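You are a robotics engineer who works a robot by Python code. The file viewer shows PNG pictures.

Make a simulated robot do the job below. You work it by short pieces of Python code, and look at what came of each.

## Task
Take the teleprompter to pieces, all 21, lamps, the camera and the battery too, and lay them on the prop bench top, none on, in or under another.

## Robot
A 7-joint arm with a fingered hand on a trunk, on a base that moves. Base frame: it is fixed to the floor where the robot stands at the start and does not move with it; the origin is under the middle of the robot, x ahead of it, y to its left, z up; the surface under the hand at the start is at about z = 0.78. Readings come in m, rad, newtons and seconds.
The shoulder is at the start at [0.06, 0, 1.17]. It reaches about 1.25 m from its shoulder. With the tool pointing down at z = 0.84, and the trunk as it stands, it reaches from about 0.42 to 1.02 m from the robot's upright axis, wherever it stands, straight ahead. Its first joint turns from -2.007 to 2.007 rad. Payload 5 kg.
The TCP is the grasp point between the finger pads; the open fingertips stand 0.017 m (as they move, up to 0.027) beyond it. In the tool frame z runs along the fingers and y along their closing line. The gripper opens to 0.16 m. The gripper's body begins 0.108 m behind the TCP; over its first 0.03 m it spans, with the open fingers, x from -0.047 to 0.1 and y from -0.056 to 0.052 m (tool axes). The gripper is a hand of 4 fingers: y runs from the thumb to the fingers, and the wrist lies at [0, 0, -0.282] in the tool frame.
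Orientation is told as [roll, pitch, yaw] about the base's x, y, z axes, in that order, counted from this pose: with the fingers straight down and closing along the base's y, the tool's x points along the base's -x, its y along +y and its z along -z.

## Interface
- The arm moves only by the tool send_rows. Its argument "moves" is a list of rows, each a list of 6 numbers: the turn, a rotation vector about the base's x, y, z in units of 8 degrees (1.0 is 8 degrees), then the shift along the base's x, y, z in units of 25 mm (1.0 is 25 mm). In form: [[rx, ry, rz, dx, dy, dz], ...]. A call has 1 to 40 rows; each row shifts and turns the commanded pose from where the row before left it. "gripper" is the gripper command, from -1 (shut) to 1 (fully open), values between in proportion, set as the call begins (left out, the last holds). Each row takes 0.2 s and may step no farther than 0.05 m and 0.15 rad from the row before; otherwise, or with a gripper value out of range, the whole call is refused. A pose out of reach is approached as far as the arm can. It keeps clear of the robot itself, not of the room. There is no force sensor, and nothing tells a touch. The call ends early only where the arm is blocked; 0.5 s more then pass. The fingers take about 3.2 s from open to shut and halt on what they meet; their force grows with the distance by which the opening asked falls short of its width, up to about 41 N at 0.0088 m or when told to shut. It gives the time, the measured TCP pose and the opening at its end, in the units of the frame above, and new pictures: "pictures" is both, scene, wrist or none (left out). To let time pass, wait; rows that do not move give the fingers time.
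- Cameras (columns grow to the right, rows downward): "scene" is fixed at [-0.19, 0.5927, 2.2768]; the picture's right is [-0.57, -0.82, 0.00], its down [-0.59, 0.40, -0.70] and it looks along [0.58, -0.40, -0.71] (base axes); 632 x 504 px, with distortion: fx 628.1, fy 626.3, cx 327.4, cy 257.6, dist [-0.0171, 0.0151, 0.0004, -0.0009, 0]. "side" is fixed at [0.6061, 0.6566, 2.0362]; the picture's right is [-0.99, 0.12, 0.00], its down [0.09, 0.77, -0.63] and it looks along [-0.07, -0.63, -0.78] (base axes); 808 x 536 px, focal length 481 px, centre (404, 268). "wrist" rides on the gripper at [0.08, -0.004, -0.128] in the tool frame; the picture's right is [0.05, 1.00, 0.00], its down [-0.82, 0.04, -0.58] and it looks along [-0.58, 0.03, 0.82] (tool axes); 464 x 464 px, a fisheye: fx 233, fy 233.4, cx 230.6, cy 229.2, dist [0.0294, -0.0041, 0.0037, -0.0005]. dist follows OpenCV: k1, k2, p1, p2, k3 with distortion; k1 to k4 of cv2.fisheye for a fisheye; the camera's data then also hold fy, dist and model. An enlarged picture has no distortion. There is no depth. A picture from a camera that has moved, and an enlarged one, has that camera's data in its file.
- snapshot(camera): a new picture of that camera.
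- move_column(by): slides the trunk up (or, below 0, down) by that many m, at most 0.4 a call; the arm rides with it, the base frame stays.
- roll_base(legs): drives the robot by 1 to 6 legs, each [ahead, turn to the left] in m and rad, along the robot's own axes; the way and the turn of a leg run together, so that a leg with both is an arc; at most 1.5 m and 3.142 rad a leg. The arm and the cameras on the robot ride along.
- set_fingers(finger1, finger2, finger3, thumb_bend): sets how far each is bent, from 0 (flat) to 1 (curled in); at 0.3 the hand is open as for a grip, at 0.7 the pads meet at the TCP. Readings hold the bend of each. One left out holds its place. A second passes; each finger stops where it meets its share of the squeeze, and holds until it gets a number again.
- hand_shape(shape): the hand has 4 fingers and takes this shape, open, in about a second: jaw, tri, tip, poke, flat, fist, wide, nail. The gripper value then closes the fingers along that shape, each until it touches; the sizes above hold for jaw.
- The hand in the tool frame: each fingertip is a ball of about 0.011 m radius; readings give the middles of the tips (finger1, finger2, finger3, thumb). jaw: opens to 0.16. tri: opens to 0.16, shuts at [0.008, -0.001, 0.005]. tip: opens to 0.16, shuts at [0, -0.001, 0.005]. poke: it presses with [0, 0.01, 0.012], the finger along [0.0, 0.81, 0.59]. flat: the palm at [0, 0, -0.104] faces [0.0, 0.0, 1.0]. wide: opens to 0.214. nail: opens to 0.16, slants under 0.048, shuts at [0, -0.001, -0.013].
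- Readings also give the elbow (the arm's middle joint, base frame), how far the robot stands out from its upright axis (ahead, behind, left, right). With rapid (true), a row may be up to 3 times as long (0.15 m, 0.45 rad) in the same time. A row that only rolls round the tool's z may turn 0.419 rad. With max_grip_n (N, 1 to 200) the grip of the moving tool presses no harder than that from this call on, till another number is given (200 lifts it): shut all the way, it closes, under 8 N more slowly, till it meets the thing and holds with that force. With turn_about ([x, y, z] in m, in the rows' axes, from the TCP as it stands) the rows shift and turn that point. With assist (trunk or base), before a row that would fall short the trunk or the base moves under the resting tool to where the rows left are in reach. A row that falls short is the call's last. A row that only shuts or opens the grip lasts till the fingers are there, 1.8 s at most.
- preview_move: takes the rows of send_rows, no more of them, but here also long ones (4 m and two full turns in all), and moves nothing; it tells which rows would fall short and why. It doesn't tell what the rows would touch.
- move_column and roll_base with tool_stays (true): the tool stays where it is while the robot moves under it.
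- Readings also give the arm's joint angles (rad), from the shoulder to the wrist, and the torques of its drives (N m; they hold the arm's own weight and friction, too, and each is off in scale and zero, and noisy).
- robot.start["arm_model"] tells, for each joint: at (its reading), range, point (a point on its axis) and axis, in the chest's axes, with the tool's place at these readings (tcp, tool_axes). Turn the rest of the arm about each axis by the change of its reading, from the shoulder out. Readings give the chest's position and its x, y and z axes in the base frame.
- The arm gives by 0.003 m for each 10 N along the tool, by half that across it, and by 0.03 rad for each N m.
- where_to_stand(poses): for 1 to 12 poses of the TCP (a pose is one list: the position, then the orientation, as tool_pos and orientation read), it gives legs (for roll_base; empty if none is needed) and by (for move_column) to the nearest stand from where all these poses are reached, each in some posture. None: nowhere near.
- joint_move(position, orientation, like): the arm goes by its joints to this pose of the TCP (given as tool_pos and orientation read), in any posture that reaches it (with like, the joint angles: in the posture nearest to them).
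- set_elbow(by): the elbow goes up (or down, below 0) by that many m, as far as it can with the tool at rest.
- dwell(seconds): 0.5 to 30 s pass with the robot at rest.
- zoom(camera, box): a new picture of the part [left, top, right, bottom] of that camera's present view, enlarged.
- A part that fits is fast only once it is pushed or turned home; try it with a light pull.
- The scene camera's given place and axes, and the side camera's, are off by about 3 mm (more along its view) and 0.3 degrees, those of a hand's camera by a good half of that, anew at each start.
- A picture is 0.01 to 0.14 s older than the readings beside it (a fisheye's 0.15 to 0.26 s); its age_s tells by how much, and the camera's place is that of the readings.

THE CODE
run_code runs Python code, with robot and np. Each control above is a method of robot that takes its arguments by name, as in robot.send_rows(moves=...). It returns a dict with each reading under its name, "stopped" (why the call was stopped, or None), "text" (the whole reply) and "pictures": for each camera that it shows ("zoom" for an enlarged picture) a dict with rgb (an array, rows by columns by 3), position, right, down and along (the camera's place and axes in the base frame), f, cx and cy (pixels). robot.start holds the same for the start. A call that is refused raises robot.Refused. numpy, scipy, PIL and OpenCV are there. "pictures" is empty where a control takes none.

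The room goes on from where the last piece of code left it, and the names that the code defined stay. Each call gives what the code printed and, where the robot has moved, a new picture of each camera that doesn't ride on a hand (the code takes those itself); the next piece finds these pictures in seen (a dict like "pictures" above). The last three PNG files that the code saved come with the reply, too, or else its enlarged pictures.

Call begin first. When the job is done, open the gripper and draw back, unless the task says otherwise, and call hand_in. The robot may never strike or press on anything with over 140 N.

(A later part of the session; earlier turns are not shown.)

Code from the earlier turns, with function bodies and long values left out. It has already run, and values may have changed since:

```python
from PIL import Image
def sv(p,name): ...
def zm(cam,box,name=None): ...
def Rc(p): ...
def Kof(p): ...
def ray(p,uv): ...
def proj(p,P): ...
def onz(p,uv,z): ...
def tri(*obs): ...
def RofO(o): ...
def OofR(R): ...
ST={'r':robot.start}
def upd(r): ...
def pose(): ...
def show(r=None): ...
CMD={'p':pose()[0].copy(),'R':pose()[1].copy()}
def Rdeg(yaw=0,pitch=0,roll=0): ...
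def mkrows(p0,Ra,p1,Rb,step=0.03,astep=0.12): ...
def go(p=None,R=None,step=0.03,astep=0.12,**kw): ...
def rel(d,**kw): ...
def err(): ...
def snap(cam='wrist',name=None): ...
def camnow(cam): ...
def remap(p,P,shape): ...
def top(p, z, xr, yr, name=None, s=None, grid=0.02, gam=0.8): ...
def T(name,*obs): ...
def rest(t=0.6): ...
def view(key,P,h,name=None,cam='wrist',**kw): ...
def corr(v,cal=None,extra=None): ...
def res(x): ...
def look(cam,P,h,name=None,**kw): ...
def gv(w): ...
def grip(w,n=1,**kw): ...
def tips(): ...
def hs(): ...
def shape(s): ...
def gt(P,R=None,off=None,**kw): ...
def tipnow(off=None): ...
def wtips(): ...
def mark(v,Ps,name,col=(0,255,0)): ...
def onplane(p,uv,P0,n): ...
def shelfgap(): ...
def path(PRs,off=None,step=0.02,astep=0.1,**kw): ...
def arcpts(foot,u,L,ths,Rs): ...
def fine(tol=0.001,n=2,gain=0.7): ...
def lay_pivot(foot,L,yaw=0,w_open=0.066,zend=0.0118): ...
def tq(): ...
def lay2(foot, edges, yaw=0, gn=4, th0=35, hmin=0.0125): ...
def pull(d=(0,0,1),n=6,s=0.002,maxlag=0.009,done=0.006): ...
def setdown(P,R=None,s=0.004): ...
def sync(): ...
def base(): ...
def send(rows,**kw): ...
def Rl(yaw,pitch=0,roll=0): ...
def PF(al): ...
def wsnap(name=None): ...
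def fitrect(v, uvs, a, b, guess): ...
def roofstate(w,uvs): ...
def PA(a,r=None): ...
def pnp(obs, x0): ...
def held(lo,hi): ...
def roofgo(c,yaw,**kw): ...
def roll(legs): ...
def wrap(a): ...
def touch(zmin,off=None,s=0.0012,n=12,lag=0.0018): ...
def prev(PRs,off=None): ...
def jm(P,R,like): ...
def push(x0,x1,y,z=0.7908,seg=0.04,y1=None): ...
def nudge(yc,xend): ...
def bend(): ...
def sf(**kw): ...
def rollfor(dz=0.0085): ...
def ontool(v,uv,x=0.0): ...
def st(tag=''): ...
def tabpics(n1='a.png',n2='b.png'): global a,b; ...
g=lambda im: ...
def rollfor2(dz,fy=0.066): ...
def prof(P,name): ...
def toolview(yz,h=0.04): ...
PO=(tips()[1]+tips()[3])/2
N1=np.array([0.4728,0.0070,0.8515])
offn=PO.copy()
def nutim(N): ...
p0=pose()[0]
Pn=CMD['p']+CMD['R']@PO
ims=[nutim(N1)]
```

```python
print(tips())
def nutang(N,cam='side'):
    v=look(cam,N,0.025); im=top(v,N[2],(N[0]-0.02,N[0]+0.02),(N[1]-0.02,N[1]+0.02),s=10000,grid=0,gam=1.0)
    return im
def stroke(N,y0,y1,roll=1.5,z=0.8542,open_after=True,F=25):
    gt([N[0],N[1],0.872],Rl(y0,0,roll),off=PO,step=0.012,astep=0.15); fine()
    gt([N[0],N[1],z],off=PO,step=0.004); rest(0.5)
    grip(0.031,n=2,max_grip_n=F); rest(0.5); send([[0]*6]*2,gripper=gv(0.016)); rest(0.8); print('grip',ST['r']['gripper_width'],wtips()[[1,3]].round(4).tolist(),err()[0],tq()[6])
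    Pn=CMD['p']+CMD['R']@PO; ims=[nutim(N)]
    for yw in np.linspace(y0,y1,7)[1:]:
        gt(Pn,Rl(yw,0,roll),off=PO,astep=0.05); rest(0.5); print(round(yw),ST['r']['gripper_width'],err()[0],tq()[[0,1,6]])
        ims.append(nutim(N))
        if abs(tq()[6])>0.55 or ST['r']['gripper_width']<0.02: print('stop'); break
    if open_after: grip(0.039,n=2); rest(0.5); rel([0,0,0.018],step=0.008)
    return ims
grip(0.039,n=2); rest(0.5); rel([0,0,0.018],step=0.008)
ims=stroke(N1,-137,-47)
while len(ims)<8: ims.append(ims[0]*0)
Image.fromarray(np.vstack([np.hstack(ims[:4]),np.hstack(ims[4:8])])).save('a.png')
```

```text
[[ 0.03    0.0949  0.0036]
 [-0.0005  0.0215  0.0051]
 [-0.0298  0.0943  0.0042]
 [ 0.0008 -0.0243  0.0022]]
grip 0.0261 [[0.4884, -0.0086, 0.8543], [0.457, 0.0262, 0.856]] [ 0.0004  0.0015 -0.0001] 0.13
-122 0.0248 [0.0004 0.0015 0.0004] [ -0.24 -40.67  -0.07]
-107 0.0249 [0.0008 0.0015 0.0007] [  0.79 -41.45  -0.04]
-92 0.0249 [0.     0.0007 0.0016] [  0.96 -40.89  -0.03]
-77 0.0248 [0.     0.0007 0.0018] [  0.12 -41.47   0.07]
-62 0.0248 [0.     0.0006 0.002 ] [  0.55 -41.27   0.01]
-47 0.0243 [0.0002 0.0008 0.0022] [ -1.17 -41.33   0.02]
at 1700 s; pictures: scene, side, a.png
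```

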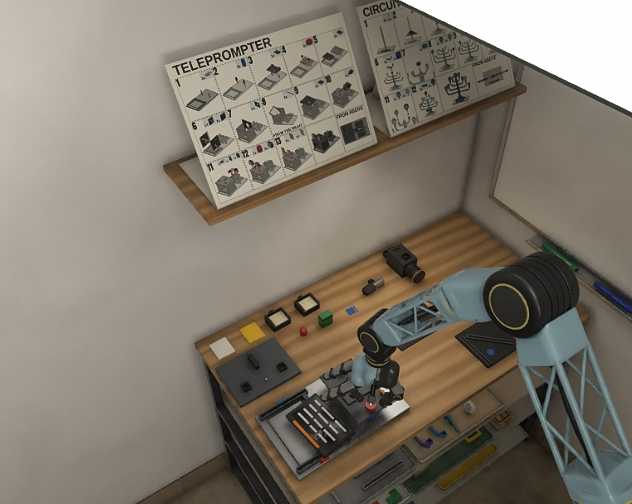

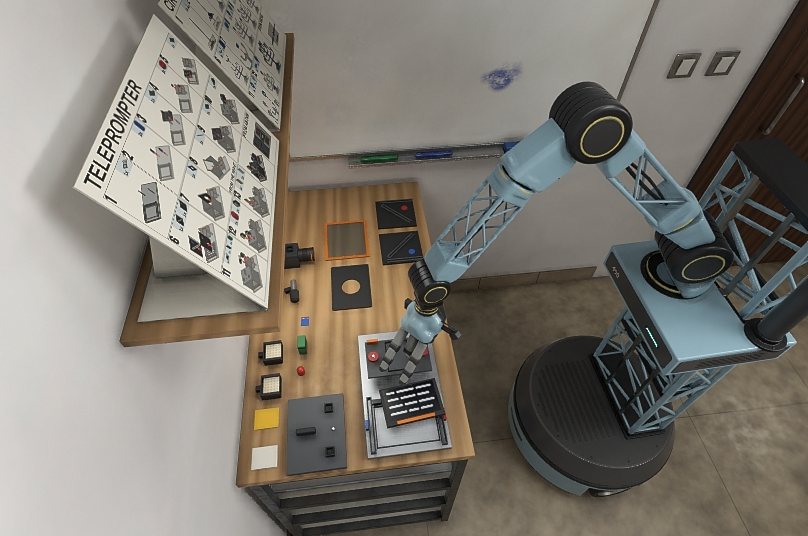

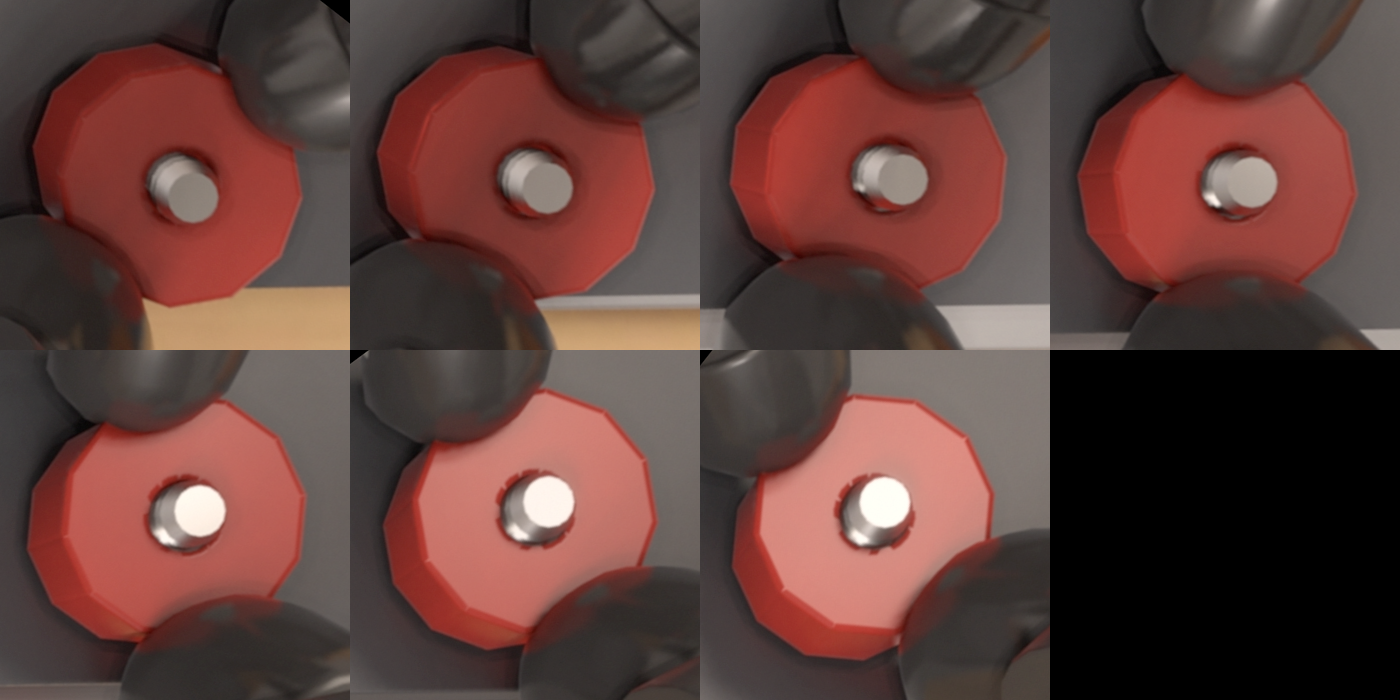

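```python
def nutcmp(name='b.png'):
    n1=look('scene',N1,0.03); n2=look('scene',[0.609,0.008,0.8515],0.03)
    m1=look('side',N1,0.03); m2=look('side',[0.609,0.008,0.8515],0.03)
    Image.fromarray(np.vstack([np.hstack([n1['rgb'],n2['rgb']]),np.hstack([m1['rgb'],m2['rgb']])])).save(name)
gt([N1[0],N1[1],0.92],off=PO); gt([0.47,-0.15,0.98],Rl(-90),off=PO); rest(0.6)
nutcmp()
```

```text
at 1703 s; pictures: scene, side, b.png
```

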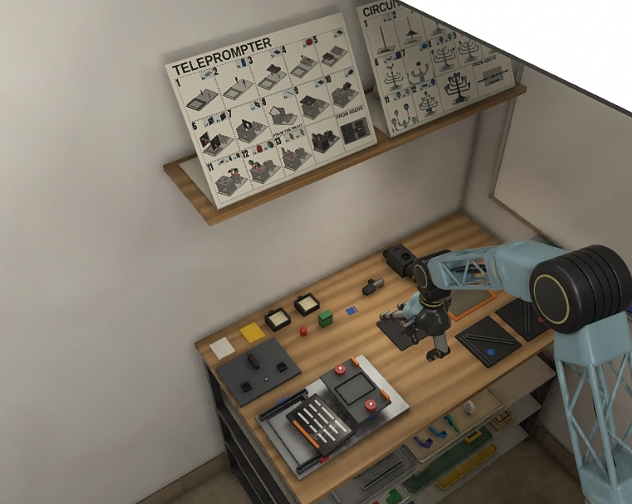

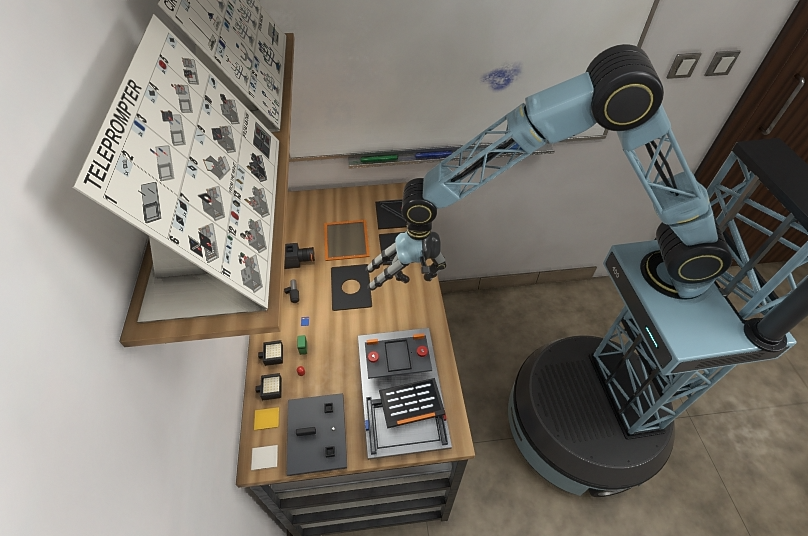

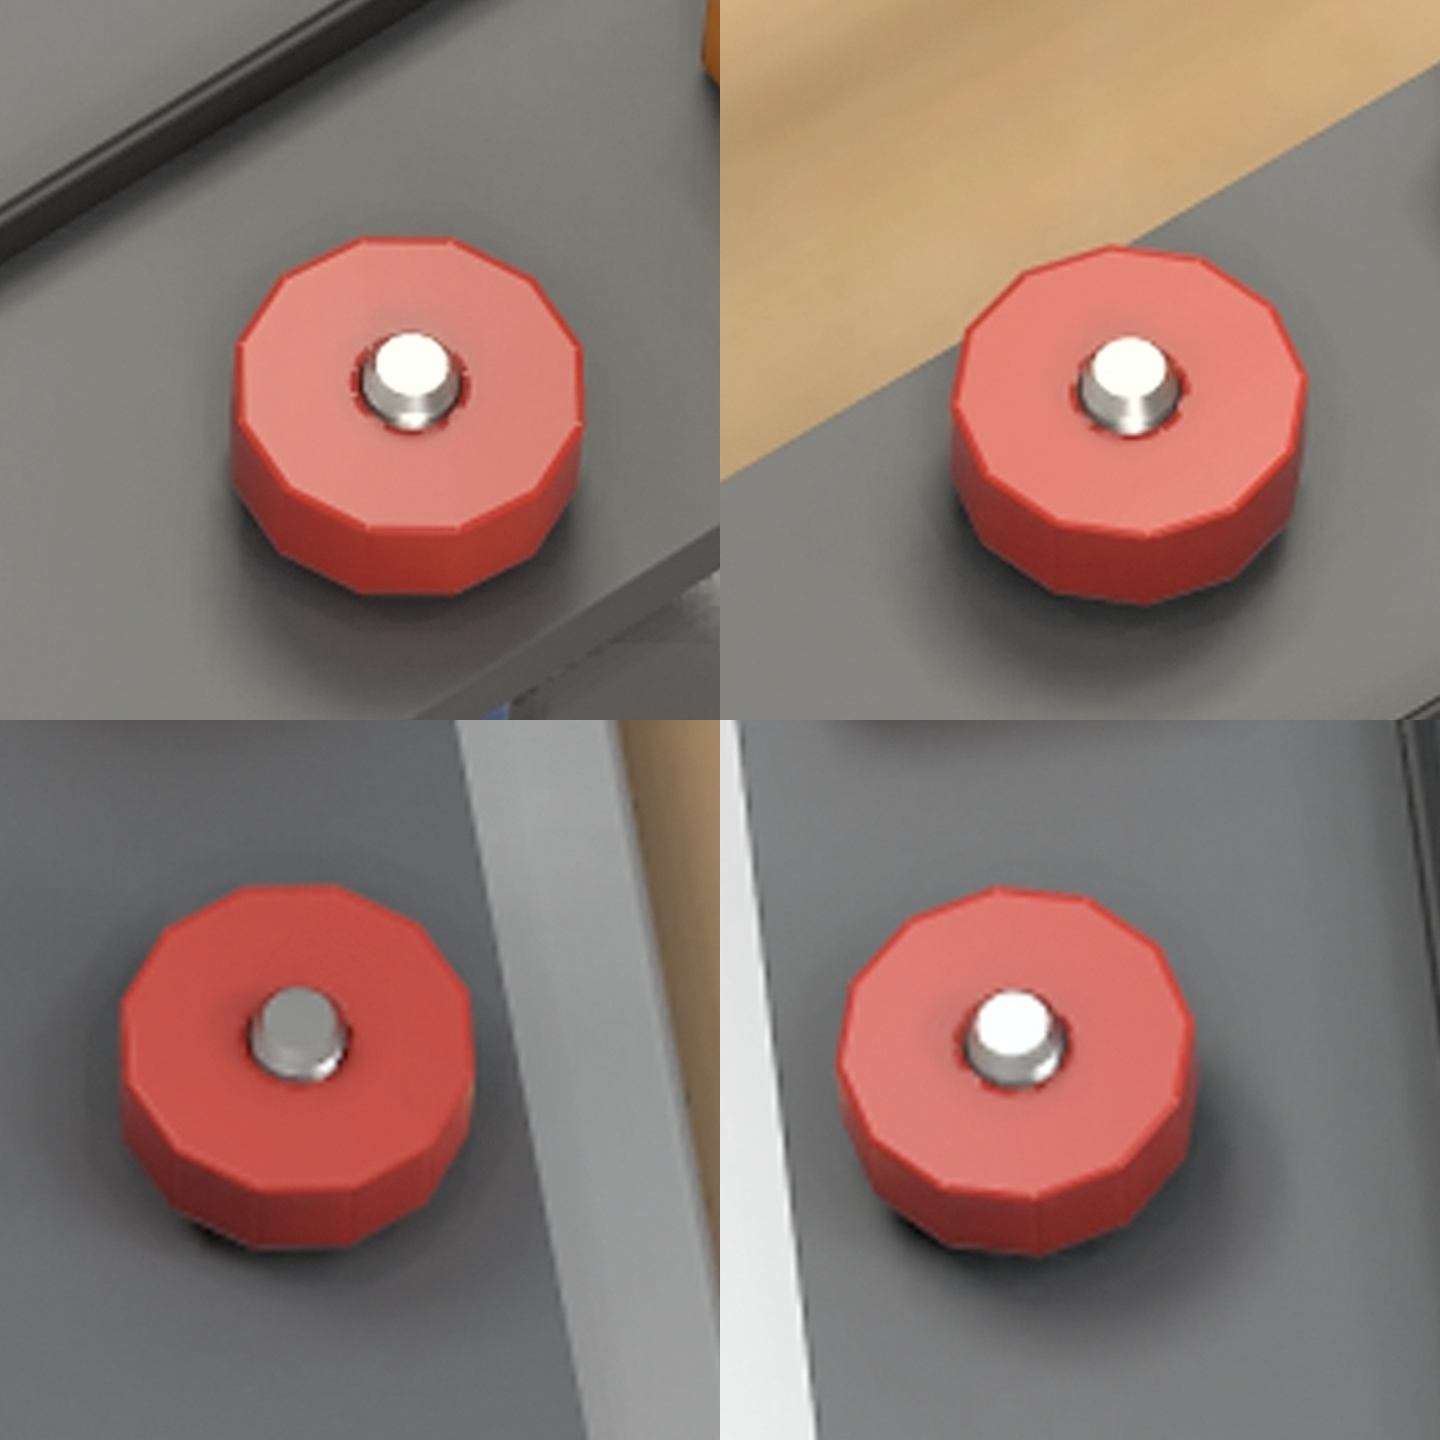

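```python
gt([N1[0],N1[1],0.92],Rl(-120),off=PO)
ims=stroke(N1,-150,-75,z=0.8536,open_after=False)
p0=pose()[0]; print(wtips()[[1,3]])
for i in range(4):
    rel([0,0,0.0012]); rest(0.5); mv=pose()[0][2]-p0[2]
    print(i,'moved %.4f'%mv,err()[0],ST['r']['gripper_width'],tq()[[1,3]])
    if mv>0.003 or tq()[1]<-45.0: break
ims.append(nutim(N1))
while len(ims)<8: ims.append(ims[0]*0)
Image.fromarray(np.vstack([np.hstack(ims[:4]),np.hstack(ims[4:8])])).save('a.png')
s=look('scene',N1,0.04,'b.png')
```

```text
grip 0.0231 [[0.4845, -0.012, 0.854], [0.462, 0.0275, 0.8558]] [0.0005 0.0002 0.001 ] 0.08
-138 0.0232 [0.0011 0.0002 0.001 ] [  1.65 -40.18  -0.01]
-125 0.0235 [0.0011 0.0002 0.0009] [  0.83 -39.53   0.02]
-112 0.0234 [0.0001 0.0002 0.0008] [  2.89 -39.89   0.02]
-100 0.0234 [0.0002 0.0003 0.0008] [  1.24 -39.64   0.  ]
-88 0.0234 [0.0002 0.0003 0.0009] [  0.64 -39.42  -0.05]
-75 0.0233 [0.0002 0.0003 0.001 ] [  0.33 -39.81  -0.05]
[[0.4925 0.0123 0.8546]
 [0.4508 0.001  0.8566]]
0 moved 0.0002 [0.0003 0.0003 0.    ] 0.0233 [-40.83 -11.42]
1 moved -0.0001 [ 0.0014  0.0001 -0.0015] 0.0233 [-42.41 -11.98]
2 moved 0.0002 [ 0.0015  0.0002 -0.0024] 0.0233 [-44.41 -13.79]
3 moved 0.0013 [ 0.0026  0.0004 -0.0025] 0.0232 [-46.62 -13.89]
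at 1728 s; pictures: scene, side, a.png, b.png
```

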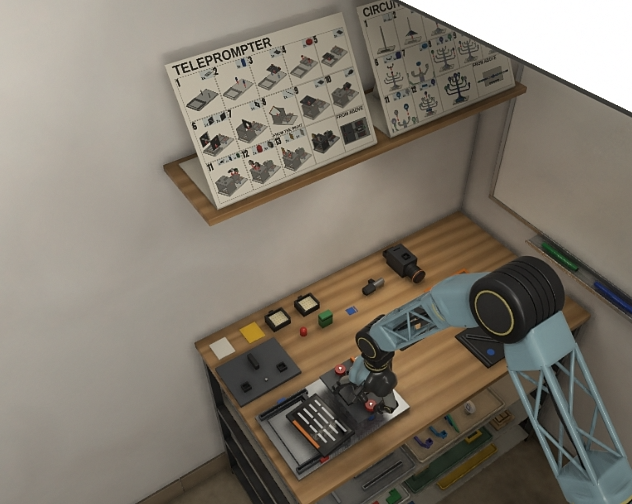

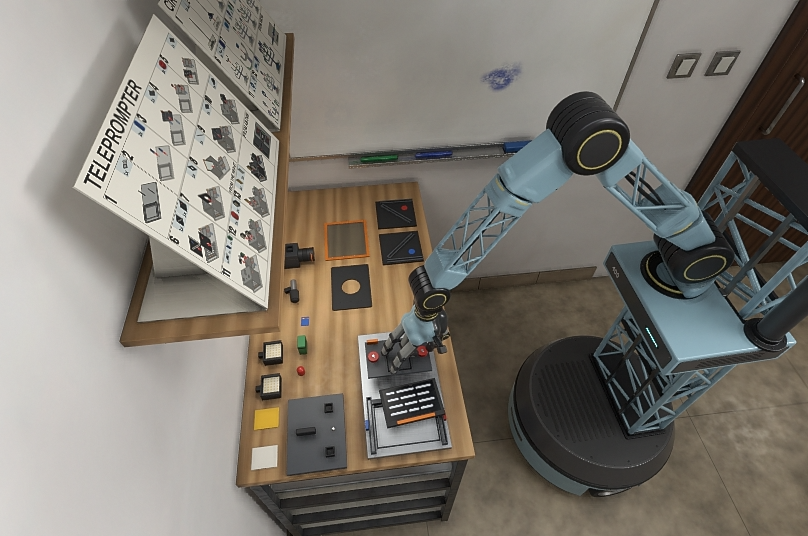

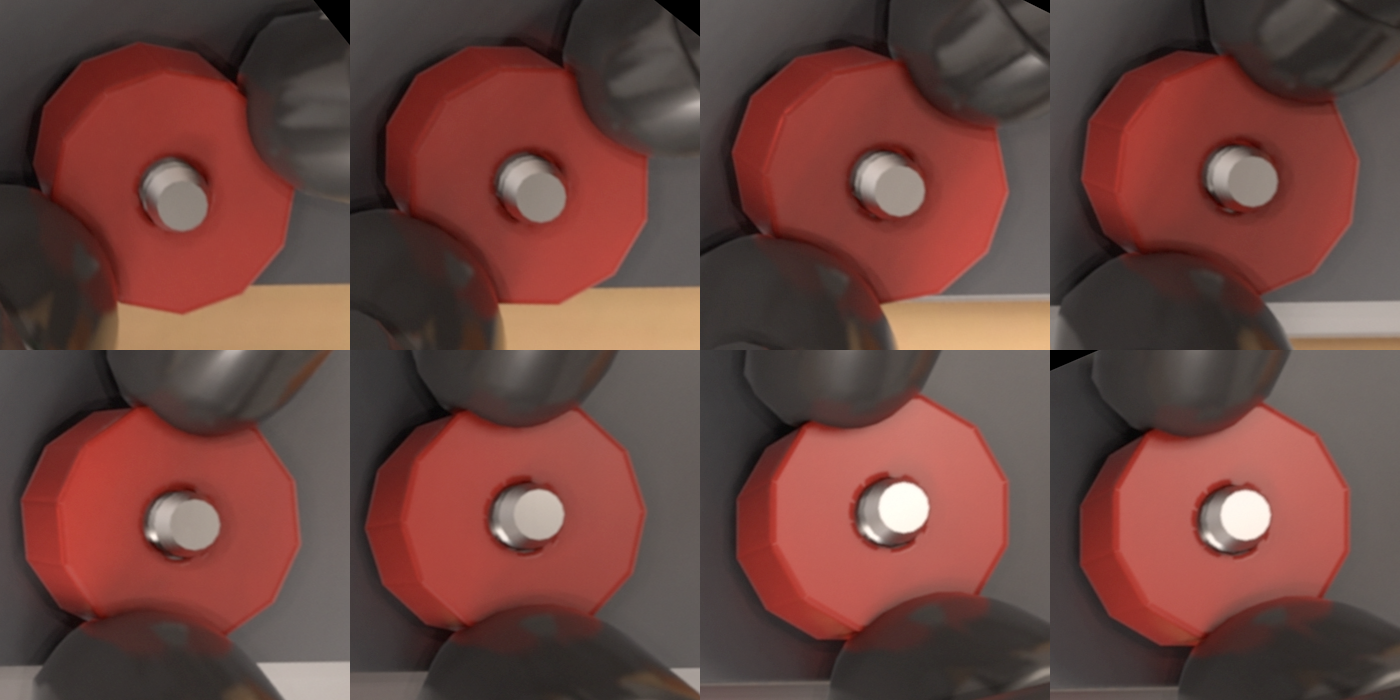

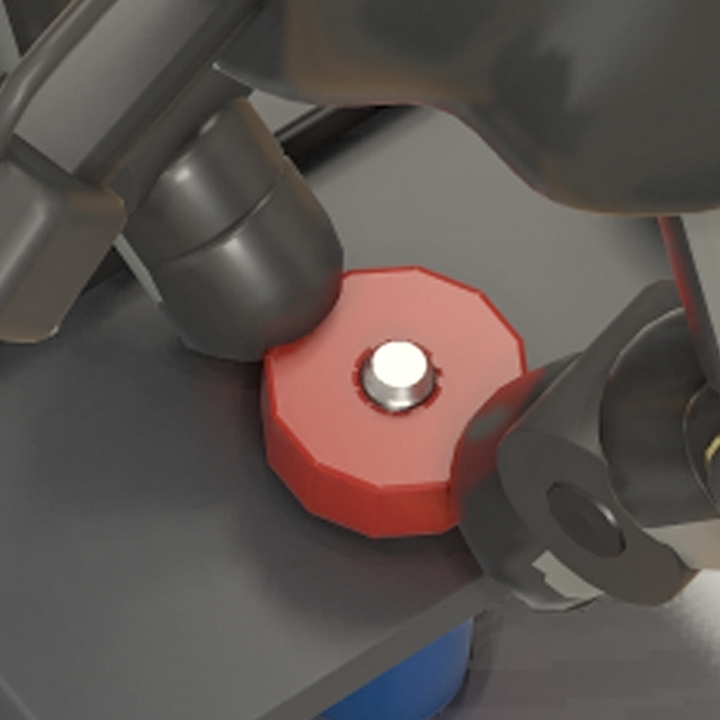

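```python
rel([0,0,-0.0035]); rest(0.5); grip(0.039,n=2); rest(0.5); rel([0,0,0.018],step=0.008)
print(onz(look('wrist',N1,0.05),(360,360),0.85)); 
def nuttop(N):
    return None
def unscrew(N,z,y0=-225,y1=45,roll=1.8,pitch=0.0015,F=25,pulltest=True):
    cur=np.degrees(np.arctan2(-CMD['R'][1,0],-CMD['R'][0,0]))
    y_now=YAW['y']
    path([([N[0],N[1],z+0.022],Rl(a,0,roll)) for a in np.linspace(y_now,y0,int(abs(y0-y_now)//60)+2)[1:]],off=PO,step=0.012,astep=0.14); YAW['y']=y0; fine()
    gt([N[0],N[1],z],off=PO,step=0.004); rest(0.5)
    grip(0.031,n=2,max_grip_n=F); rest(0.5); send([[0]*6]*2,gripper=gv(0.016)); rest(0.8); print('grip',ST['r']['gripper_width'],wtips()[[1,3]].round(4).tolist(),err()[0],tq()[6])
    n=int(round((y1-y0)/45))
    for k in range(1,n+1):
        ya=y0+(y1-y0)*(k-1)/n; yb=y0+(y1-y0)*k/n
        path([([N[0],N[1],z+pitch*(a-y0)/360],Rl(a,0,roll)) for a in np.linspace(ya,yb,7)[1:]],off=PO,astep=0.14); YAW['y']=yb; rest(0.5)
        print(round(yb),ST['r']['gripper_width'],err()[0],tq()[[0,1,6]],round(ST['r']['joint angles'][6],2))
        if abs(tq()[6])>0.55 or ST['r']['gripper_width']<0.02 or np.abs(err()[0]).max()>0.005: print('stop'); return None
    if pulltest:
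        p0=pose()[0]; t0=tq()[1]; tot=0
        for i in range(4):
            rel([0,0,0.0012]); tot+=0.0012; rest(0.5); mv=pose()[0][2]-p0[2]
            print(' pull',i,'moved %.4f'%mv,err()[0][2].round(4),ST['r']['gripper_width'],tq()[[1,3]])
            if tq()[1]<t0-3.8 and err()[0][2]<-0.0015: break
        free=mv>0.003
        if not free: rel([0,0,-tot]); rest(0.5)
        return free
YAW={'y':-75}
free=unscrew(N1,0.8540); print(free)
s=look('scene',N1,0.04,'b.png'); w=look('wrist',N1,0.04,'a.png'); v=look('side',N1,0.04,'c.png')
```

```text
[0.4699 0.0088 0.85  ]
grip 0.0246 [[0.4575, -0.0072, 0.8539], [0.4904, 0.0248, 0.8551]] [0.0011 0.0012 0.0001] 0.05
-180 0.0246 [0.001  0.0012 0.0003] [  0.76 -41.56   0.02] 1.33
-135 0.0245 [0.0005 0.     0.0018] [  1.23 -42.16   0.04] 0.73
-90 0.0246 [ 0.0011  0.0004 -0.0009] [  0.62 -41.96   0.01] 0.13
-45 0.0246 [ 0.0015 -0.0007 -0.0004] [ -0.06 -39.25  -0.03] -0.48
0 0.0243 [ 0.0014 -0.0002 -0.0003] [  0.3  -40.92   0.06] -1.08
45 0.0243 [ 0.0007  0.0008 -0.0008] [  0.91 -38.72   0.  ] -1.74
 pull 0 moved 0.0002 -0.0018 0.0243 [-40.22  -8.59]
 pull 1 moved 0.0018 -0.0014 0.0243 [-42.33 -10.4 ]
 pull 2 moved 0.0022 -0.0022 0.0243 [-43.07 -10.45]
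False
at 1762 s; pictures: scene, side, b.png, a.png, c.png
```

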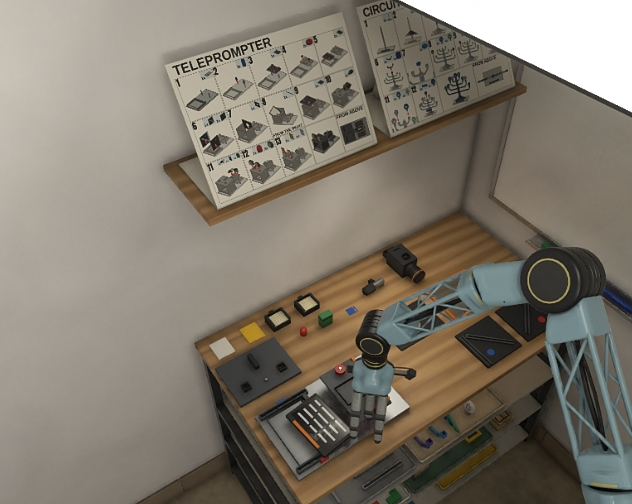

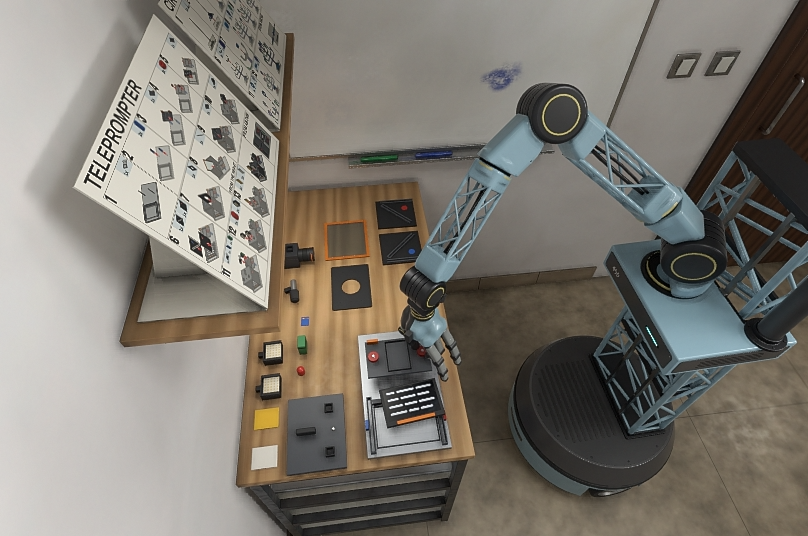

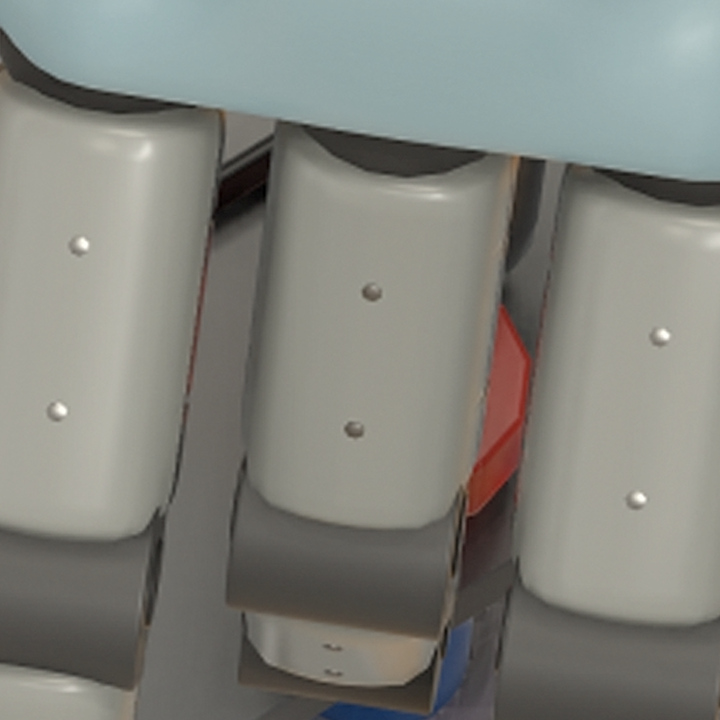

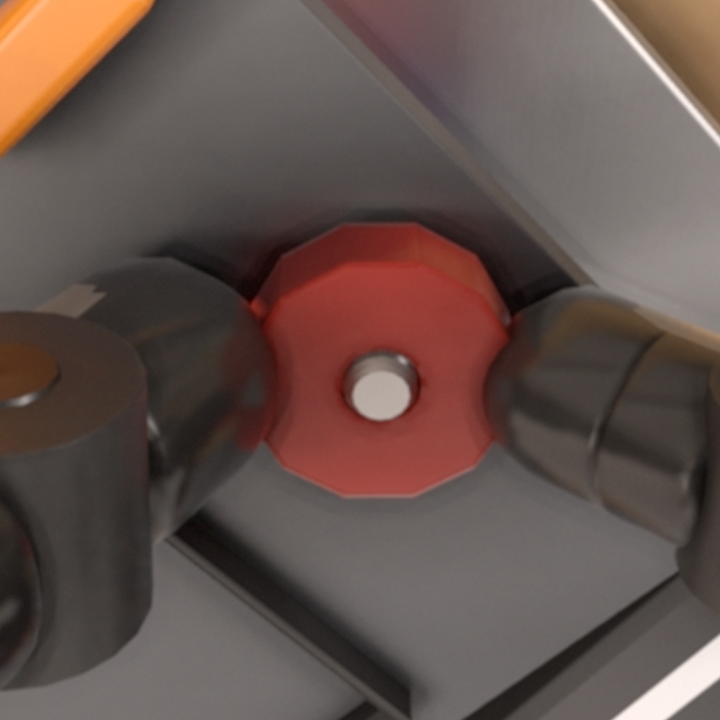

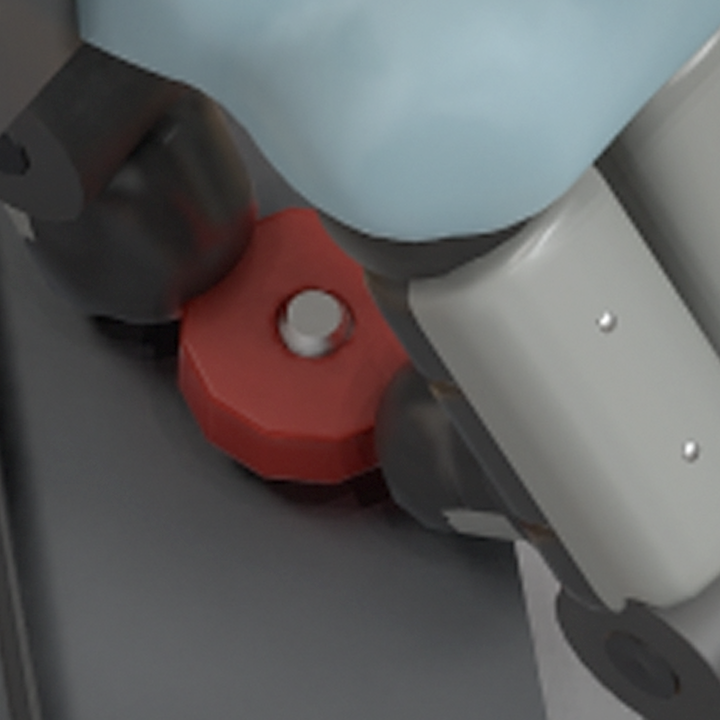

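```python
def pulltest(maxn=5):
    p0=pose()[0]; t0=tq()[1]; tot=0; mv=0
    for i in range(maxn):
        rel([0,0,0.0013]); tot+=0.0013; rest(0.5); mv=pose()[0][2]-p0[2]
        print(' pull',i,'moved %.4f'%mv,err()[0][2].round(4),ST['r']['gripper_width'],tq()[[1,3]])
        if err()[0][2]<-0.0033: break
    free=mv>0.004 and ST['r']['gripper_width']>0.02
    if not free: rel([0,0,-tot]); rest(0.5)
    return free
free=pulltest(); print(free)
if not free:
    grip(0.039,n=2); rest(0.5); rel([0,0,0.018],step=0.008)
    unscrew(N1,0.8540,y0=-270,y1=90,pulltest=False); free=pulltest(); print(free)
w=look('wrist',N1,0.04,'a.png'); v=look('side',N1,0.04,'c.png')
```

```text
pull 0 moved 0.0003 -0.0004 0.0243 [-41.89 -10.27]
 pull 1 moved 0.0007 -0.0013 0.0243 [-43.63 -11.2 ]
 pull 2 moved 0.0009 -0.0024 0.0243 [-43.94 -11.43]
 pull 3 moved 0.0010 -0.0036 0.0242 [-45.74 -13.13]
False
grip 0.024 [[0.4529, 0.0077, 0.8558], [0.4978, 0.0076, 0.8555]] [0.0012 0.0004 0.0013] 0.06
-225 0.0237 [0.0016 0.0002 0.0009] [  0.39 -40.11   0.02] 1.97
-180 0.0237 [-0.0012 -0.001   0.0001] [  0.32 -40.17  -0.05] 1.36
-135 0.0235 [ 0.0002  0.0008 -0.0006] [  0.63 -40.18  -0.01] 0.76
-90 0.0228 [ 0.0021 -0.      0.0015] [  0.12 -40.24   0.04] 0.15
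-45 0.0225 [0.0023 0.0002 0.0013] [ -0.34 -37.99  -0.01] -0.44
0 0.0225 [ 0.0019  0.0002 -0.001 ] [ -0.03 -38.06   0.06] -1.07
45 0.0225 [ 0.0016  0.0006 -0.001 ] [  2.65 -38.93  -0.03] -1.71
90 0.0225 [0.0012 0.0011 0.    ] [  1.68 -37.82  -0.01] -2.38
 pull 0 moved 0.0004 -0.0009 0.0225 [-39.78  -8.25]
 pull 1 moved 0.0007 -0.0019 0.0225 [-41.75  -9.58]
 pull 2 moved 0.0012 -0.0027 0.0223 [-43.6   -9.46]
 pull 3 moved 0.0021 -0.0031 0.0222 [-44.65  -9.47]
 pull 4 moved 0.0023 -0.0042 0.0222 [-44.98  -9.85]
False
at 1809 s; pictures: scene, side, a.png, c.png
```

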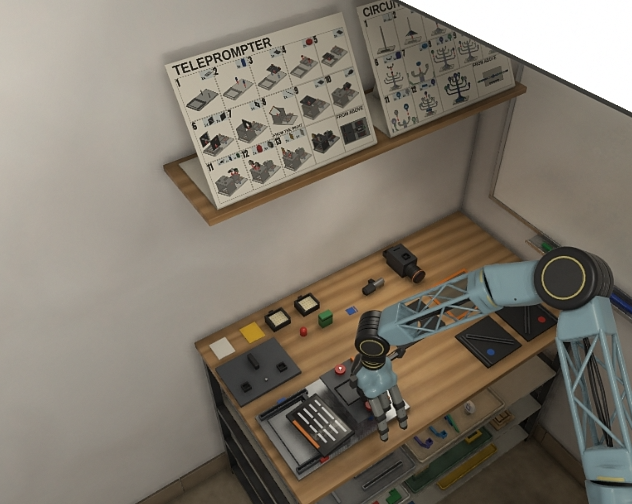

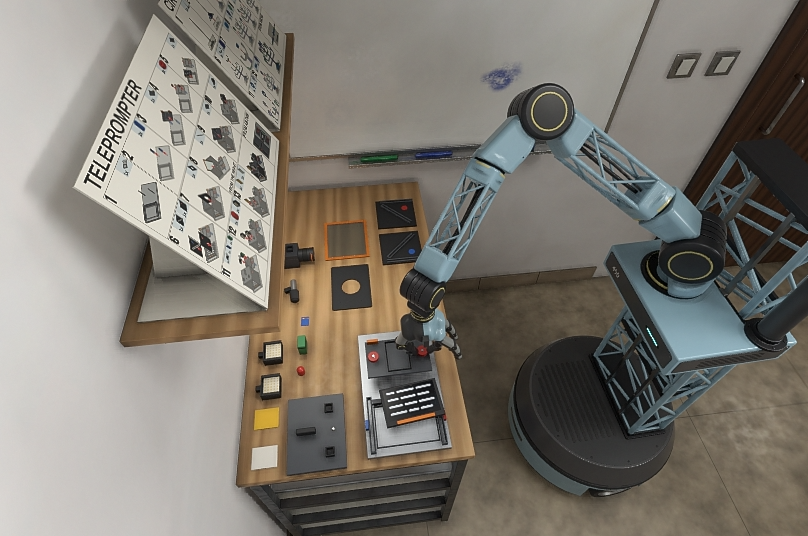

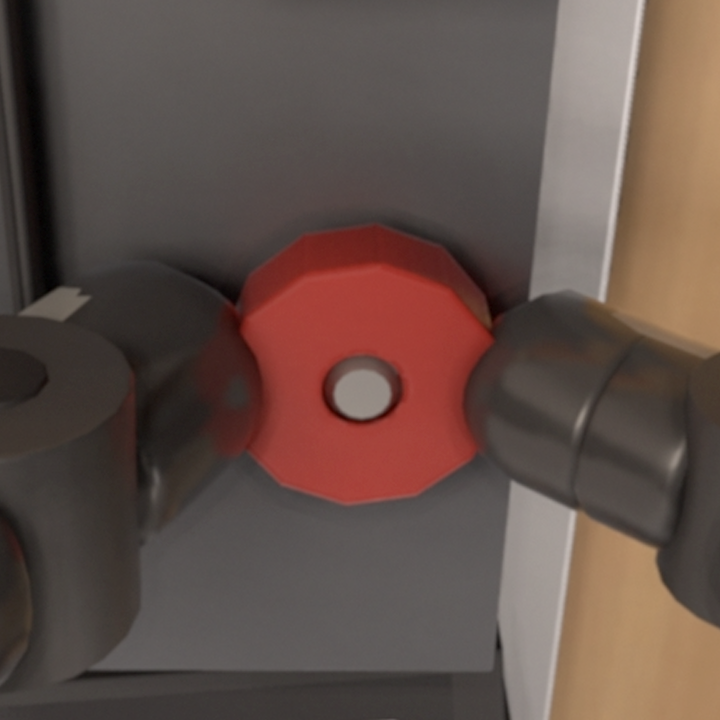

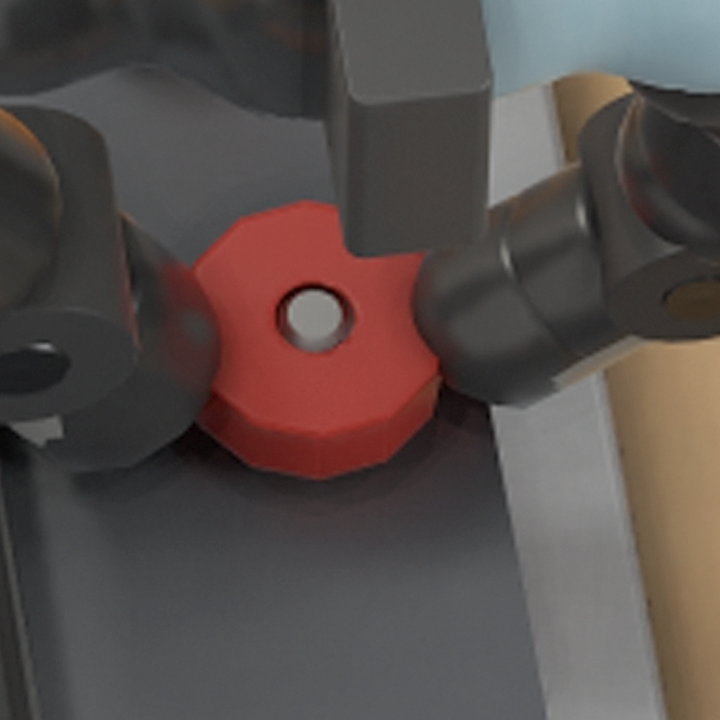

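```python
turns=2.17
def more(N,nmax,z0):
    global turns
    for k in range(nmax):
        grip(0.039,n=2); rest(0.5); rel([0,0,0.018],step=0.008)
        z=max(z0,0.8515+0.0015*turns-0.0025)
        r=unscrew(N,z,y0=-270,y1=90,pulltest=False); turns+=1
        if YAW['y']!=90: return None
        f=pulltest(4); print('turns',turns,'free',f)
        if f: return True
    return False
free=more(N1,2,0.8555)
w=look('wrist',N1,0.04,'a.png'); v=look('side',N1,0.04,'c.png')
```

```text
grip 0.0226 [[0.4526, 0.0076, 0.8561], [0.4966, 0.0073, 0.8565]] [-0.0001  0.0006  0.0004] 0.07
-225 0.0228 [0.0003 0.0006 0.0003] [ -0.55 -40.97   0.06] 2.01
-180 0.0217 [ 0.0011  0.0003 -0.0005] [  0.06 -41.88  -0.07] 1.4
-135 0.0219 [ 0.0012  0.0008 -0.0005] [ -0.01 -41.86   0.  ] 0.8
-90 0.0222 [-0.0001  0.0001 -0.0006] [  1.86 -40.26  -0.04] 0.21
-45 0.0222 [-0.0001 -0.     -0.0006] [  2.48 -41.67   0.  ] -0.41
0 0.0222 [-0.      0.0001 -0.0004] [  0.63 -40.81   0.05] -1.04
45 0.0222 [-0.0002 -0.0002 -0.0004] [  1.4  -40.23   0.07] -1.71
90 0.0225 [ 0.     -0.0003 -0.0005] [  0.09 -39.21   0.07] -2.37
 pull 0 moved 0.0002 -0.0016 0.0225 [-41.79  -8.82]
 pull 1 moved 0.0005 -0.0026 0.0224 [-41.98  -8.43]
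 pull 2 moved 0.0007 -0.0037 0.0224 [-44.51 -10.64]
turns 3.17 free False
grip 0.0224 [[0.4533, 0.0079, 0.8544], [0.4963, 0.0073, 0.8549]] [ 0.0002  0.0004 -0.0009] 0.06
-225 0.0222 [ 0.0004  0.     -0.0011] [  2.32 -40.76   0.01] 2.03
-180 0.0222 [ 0.0006  0.0001 -0.0012] [  0.29 -39.54   0.04] 1.43
-135 0.0222 [ 0.0001  0.     -0.0019] [  0.88 -39.08   0.06] 0.83
-90 0.0221 [-0.0001  0.0004 -0.0019] [  0.79 -38.17   0.  ] 0.23
-45 0.0221 [-0.0001  0.0005 -0.0017] [  2.47 -40.13  -0.01] -0.38
0 0.0221 [ 0.0009  0.0003 -0.0015] [  1.57 -40.75   0.07] -1.02
45 0.0221 [ 0.0005  0.0001 -0.0018] [  1.93 -39.23   0.06] -1.68
90 0.0221 [ 0.0008 -0.0003 -0.0019] [  0.55 -39.21   0.08] -2.34
 pull 0 moved 0.0003 -0.0029 0.0221 [-40.6   -8.79]
 pull 1 moved 0.0017 -0.0028 0.0221 [-40.78  -9.29]
 pull 2 moved 0.0033 -0.0025 0.0224 [-40.77  -8.8 ]
 pull 3 moved 0.0047 -0.0024 0.0224 [-40.59  -8.92]
turns 4.17 free True
at 1892 s; pictures: scene, side, a.png, c.png
```

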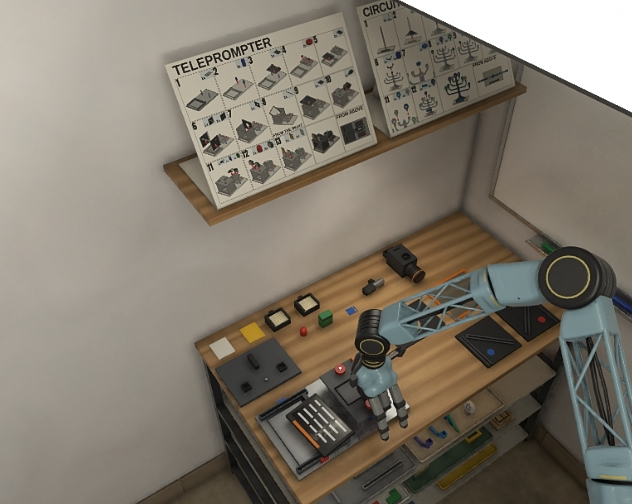

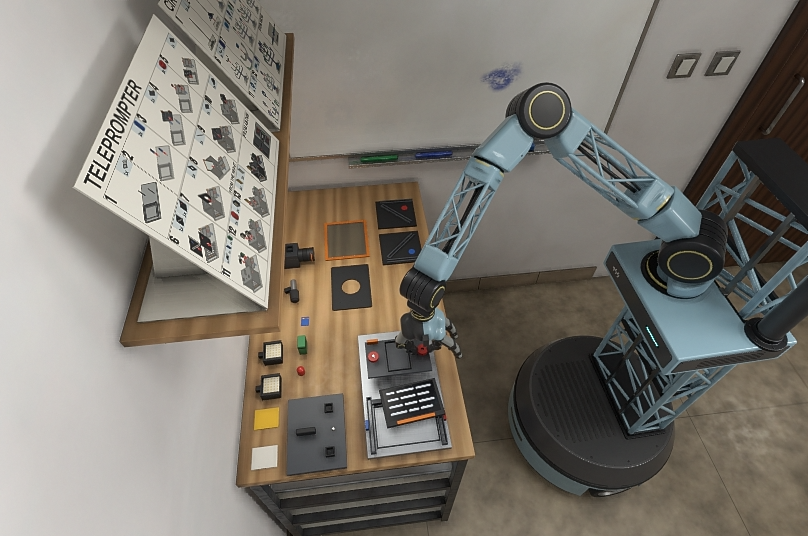

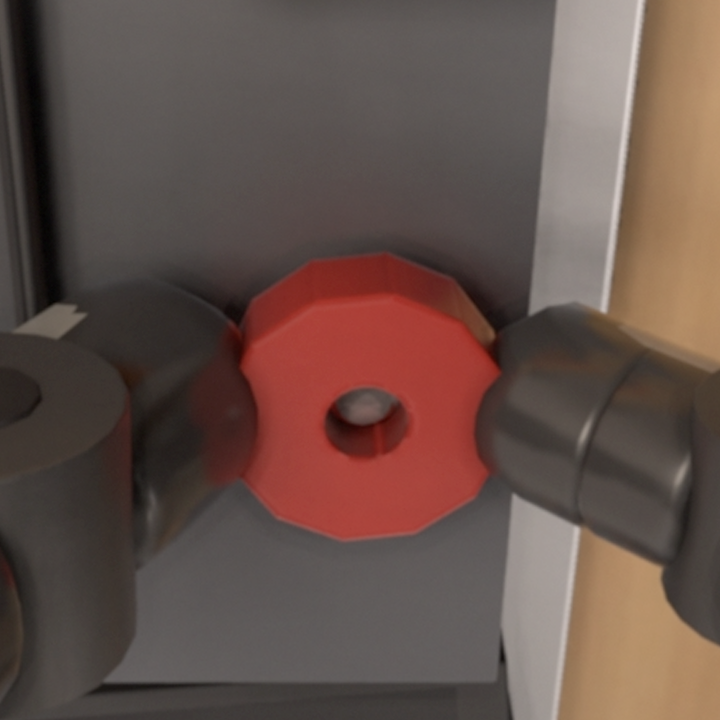

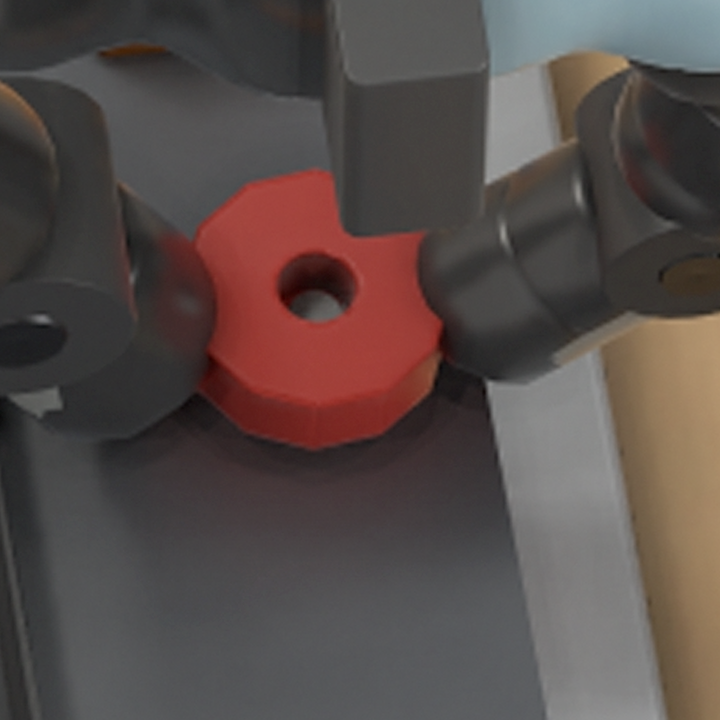

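```python
rel([0,0,0.012],step=0.003); rest(0.5); held(0.02,0.03)
rel([0,0,0.025],step=0.008); held(0.02,0.03)
def turnto(P,y1,roll=1.8,step=0.02):
    P0=CMD['p']+CMD['R']@PO; y0=YAW['y']; n=int(abs(y1-y0)//45)+1
    path([(P0+(np.array(P)-P0)*k/n,Rl(y0+(y1-y0)*k/n,0,roll)) for k in range(1,n+1)],off=PO,step=step,astep=0.12); YAW['y']=y1
turnto([0.60,-0.02,0.90],-90); held(0.02,0.03)
turnto([0.725,0.025,0.89],-180,roll=0); held(0.02,0.03)
def setnut(P,z=0.7935):
    gt([P[0],P[1],0.815],off=PO,step=0.015); fine(); gt([P[0],P[1],0.7975],off=PO,step=0.004); rest(0.5); t0=tq()[1]
    for i in range(6):
        rel([0,0,-0.001]); rest(0.5); print(wtips()[:,2].round(4),err()[0][2].round(4),tq()[[1,3]])
        if tipnow(PO)[2]<z or tq()[1]>t0+2.5: break
setnut([0.725,0.025])
v=look('side',[0.725,0.025,0.79],0.06,'a.png'); w=look('wrist',[0.725,0.025,0.79],0.05,'b.png')
```

```text
[0.7975 0.7958 0.796  0.7969] -0.0005 [-56.32 -15.78]
[0.7976 0.7959 0.7961 0.797 ] 0.0006 [-56.34 -15.73]
[0.7947 0.7932 0.7932 0.7943] -0.0011 [-55.68 -15.45]
at 1914 s; pictures: scene, side, a.png, b.png
```

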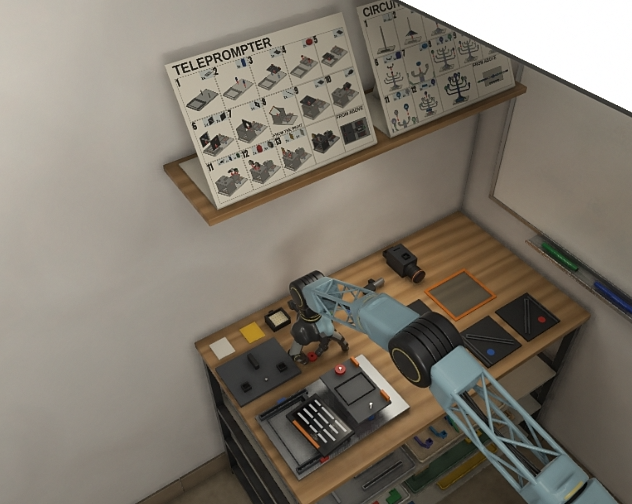

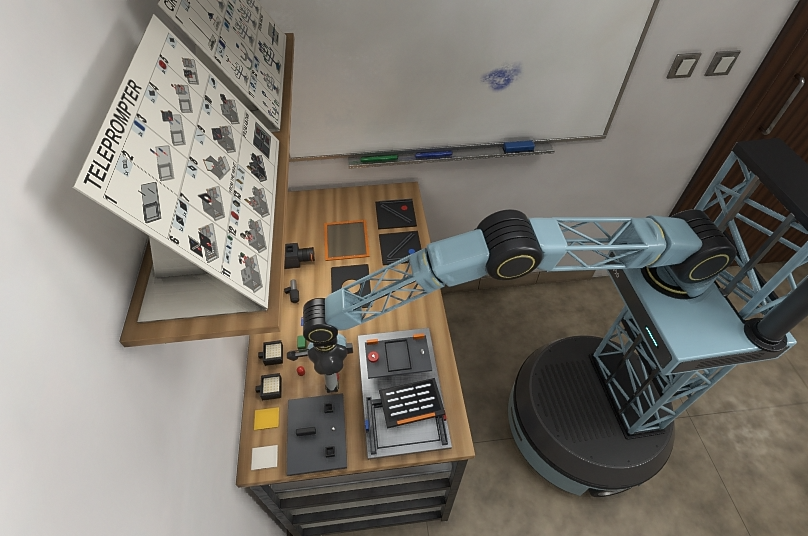

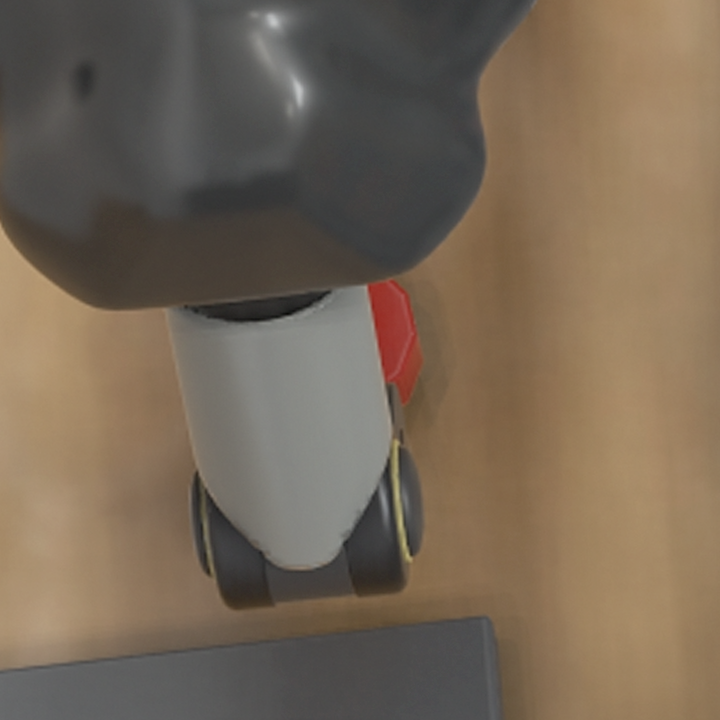

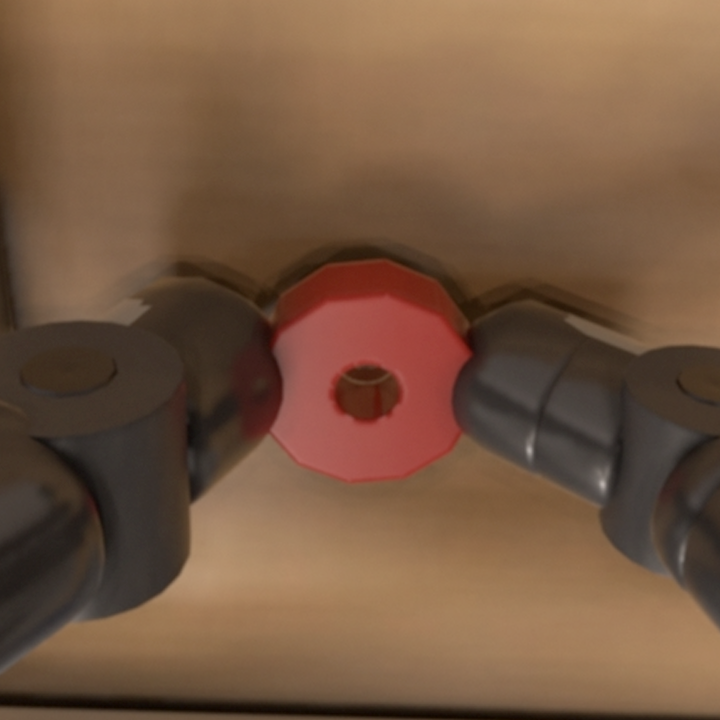

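```python
send([[0]*6]*2,max_grip_n=6); rest(0.5); grip(0.031,n=2); rest(0.5); grip(0.039,n=2,max_grip_n=25); rest(0.5)
rel([0,0,0.03],step=0.008); rel([0,0,0.07],step=0.02)
N2=np.array([0.609,0.008,0.8515])
turnto([N2[0],N2[1],0.895],-180); rest(0.6)
w=look('wrist',N2,0.04); mark(w,[N2,N2+[0,0,0.0045]],'a.png')
v=look('side',[0.725,0.025,0.79],0.06,'b.png')
```

```text
at 1923 s; pictures: scene, side, a.png, b.png
```

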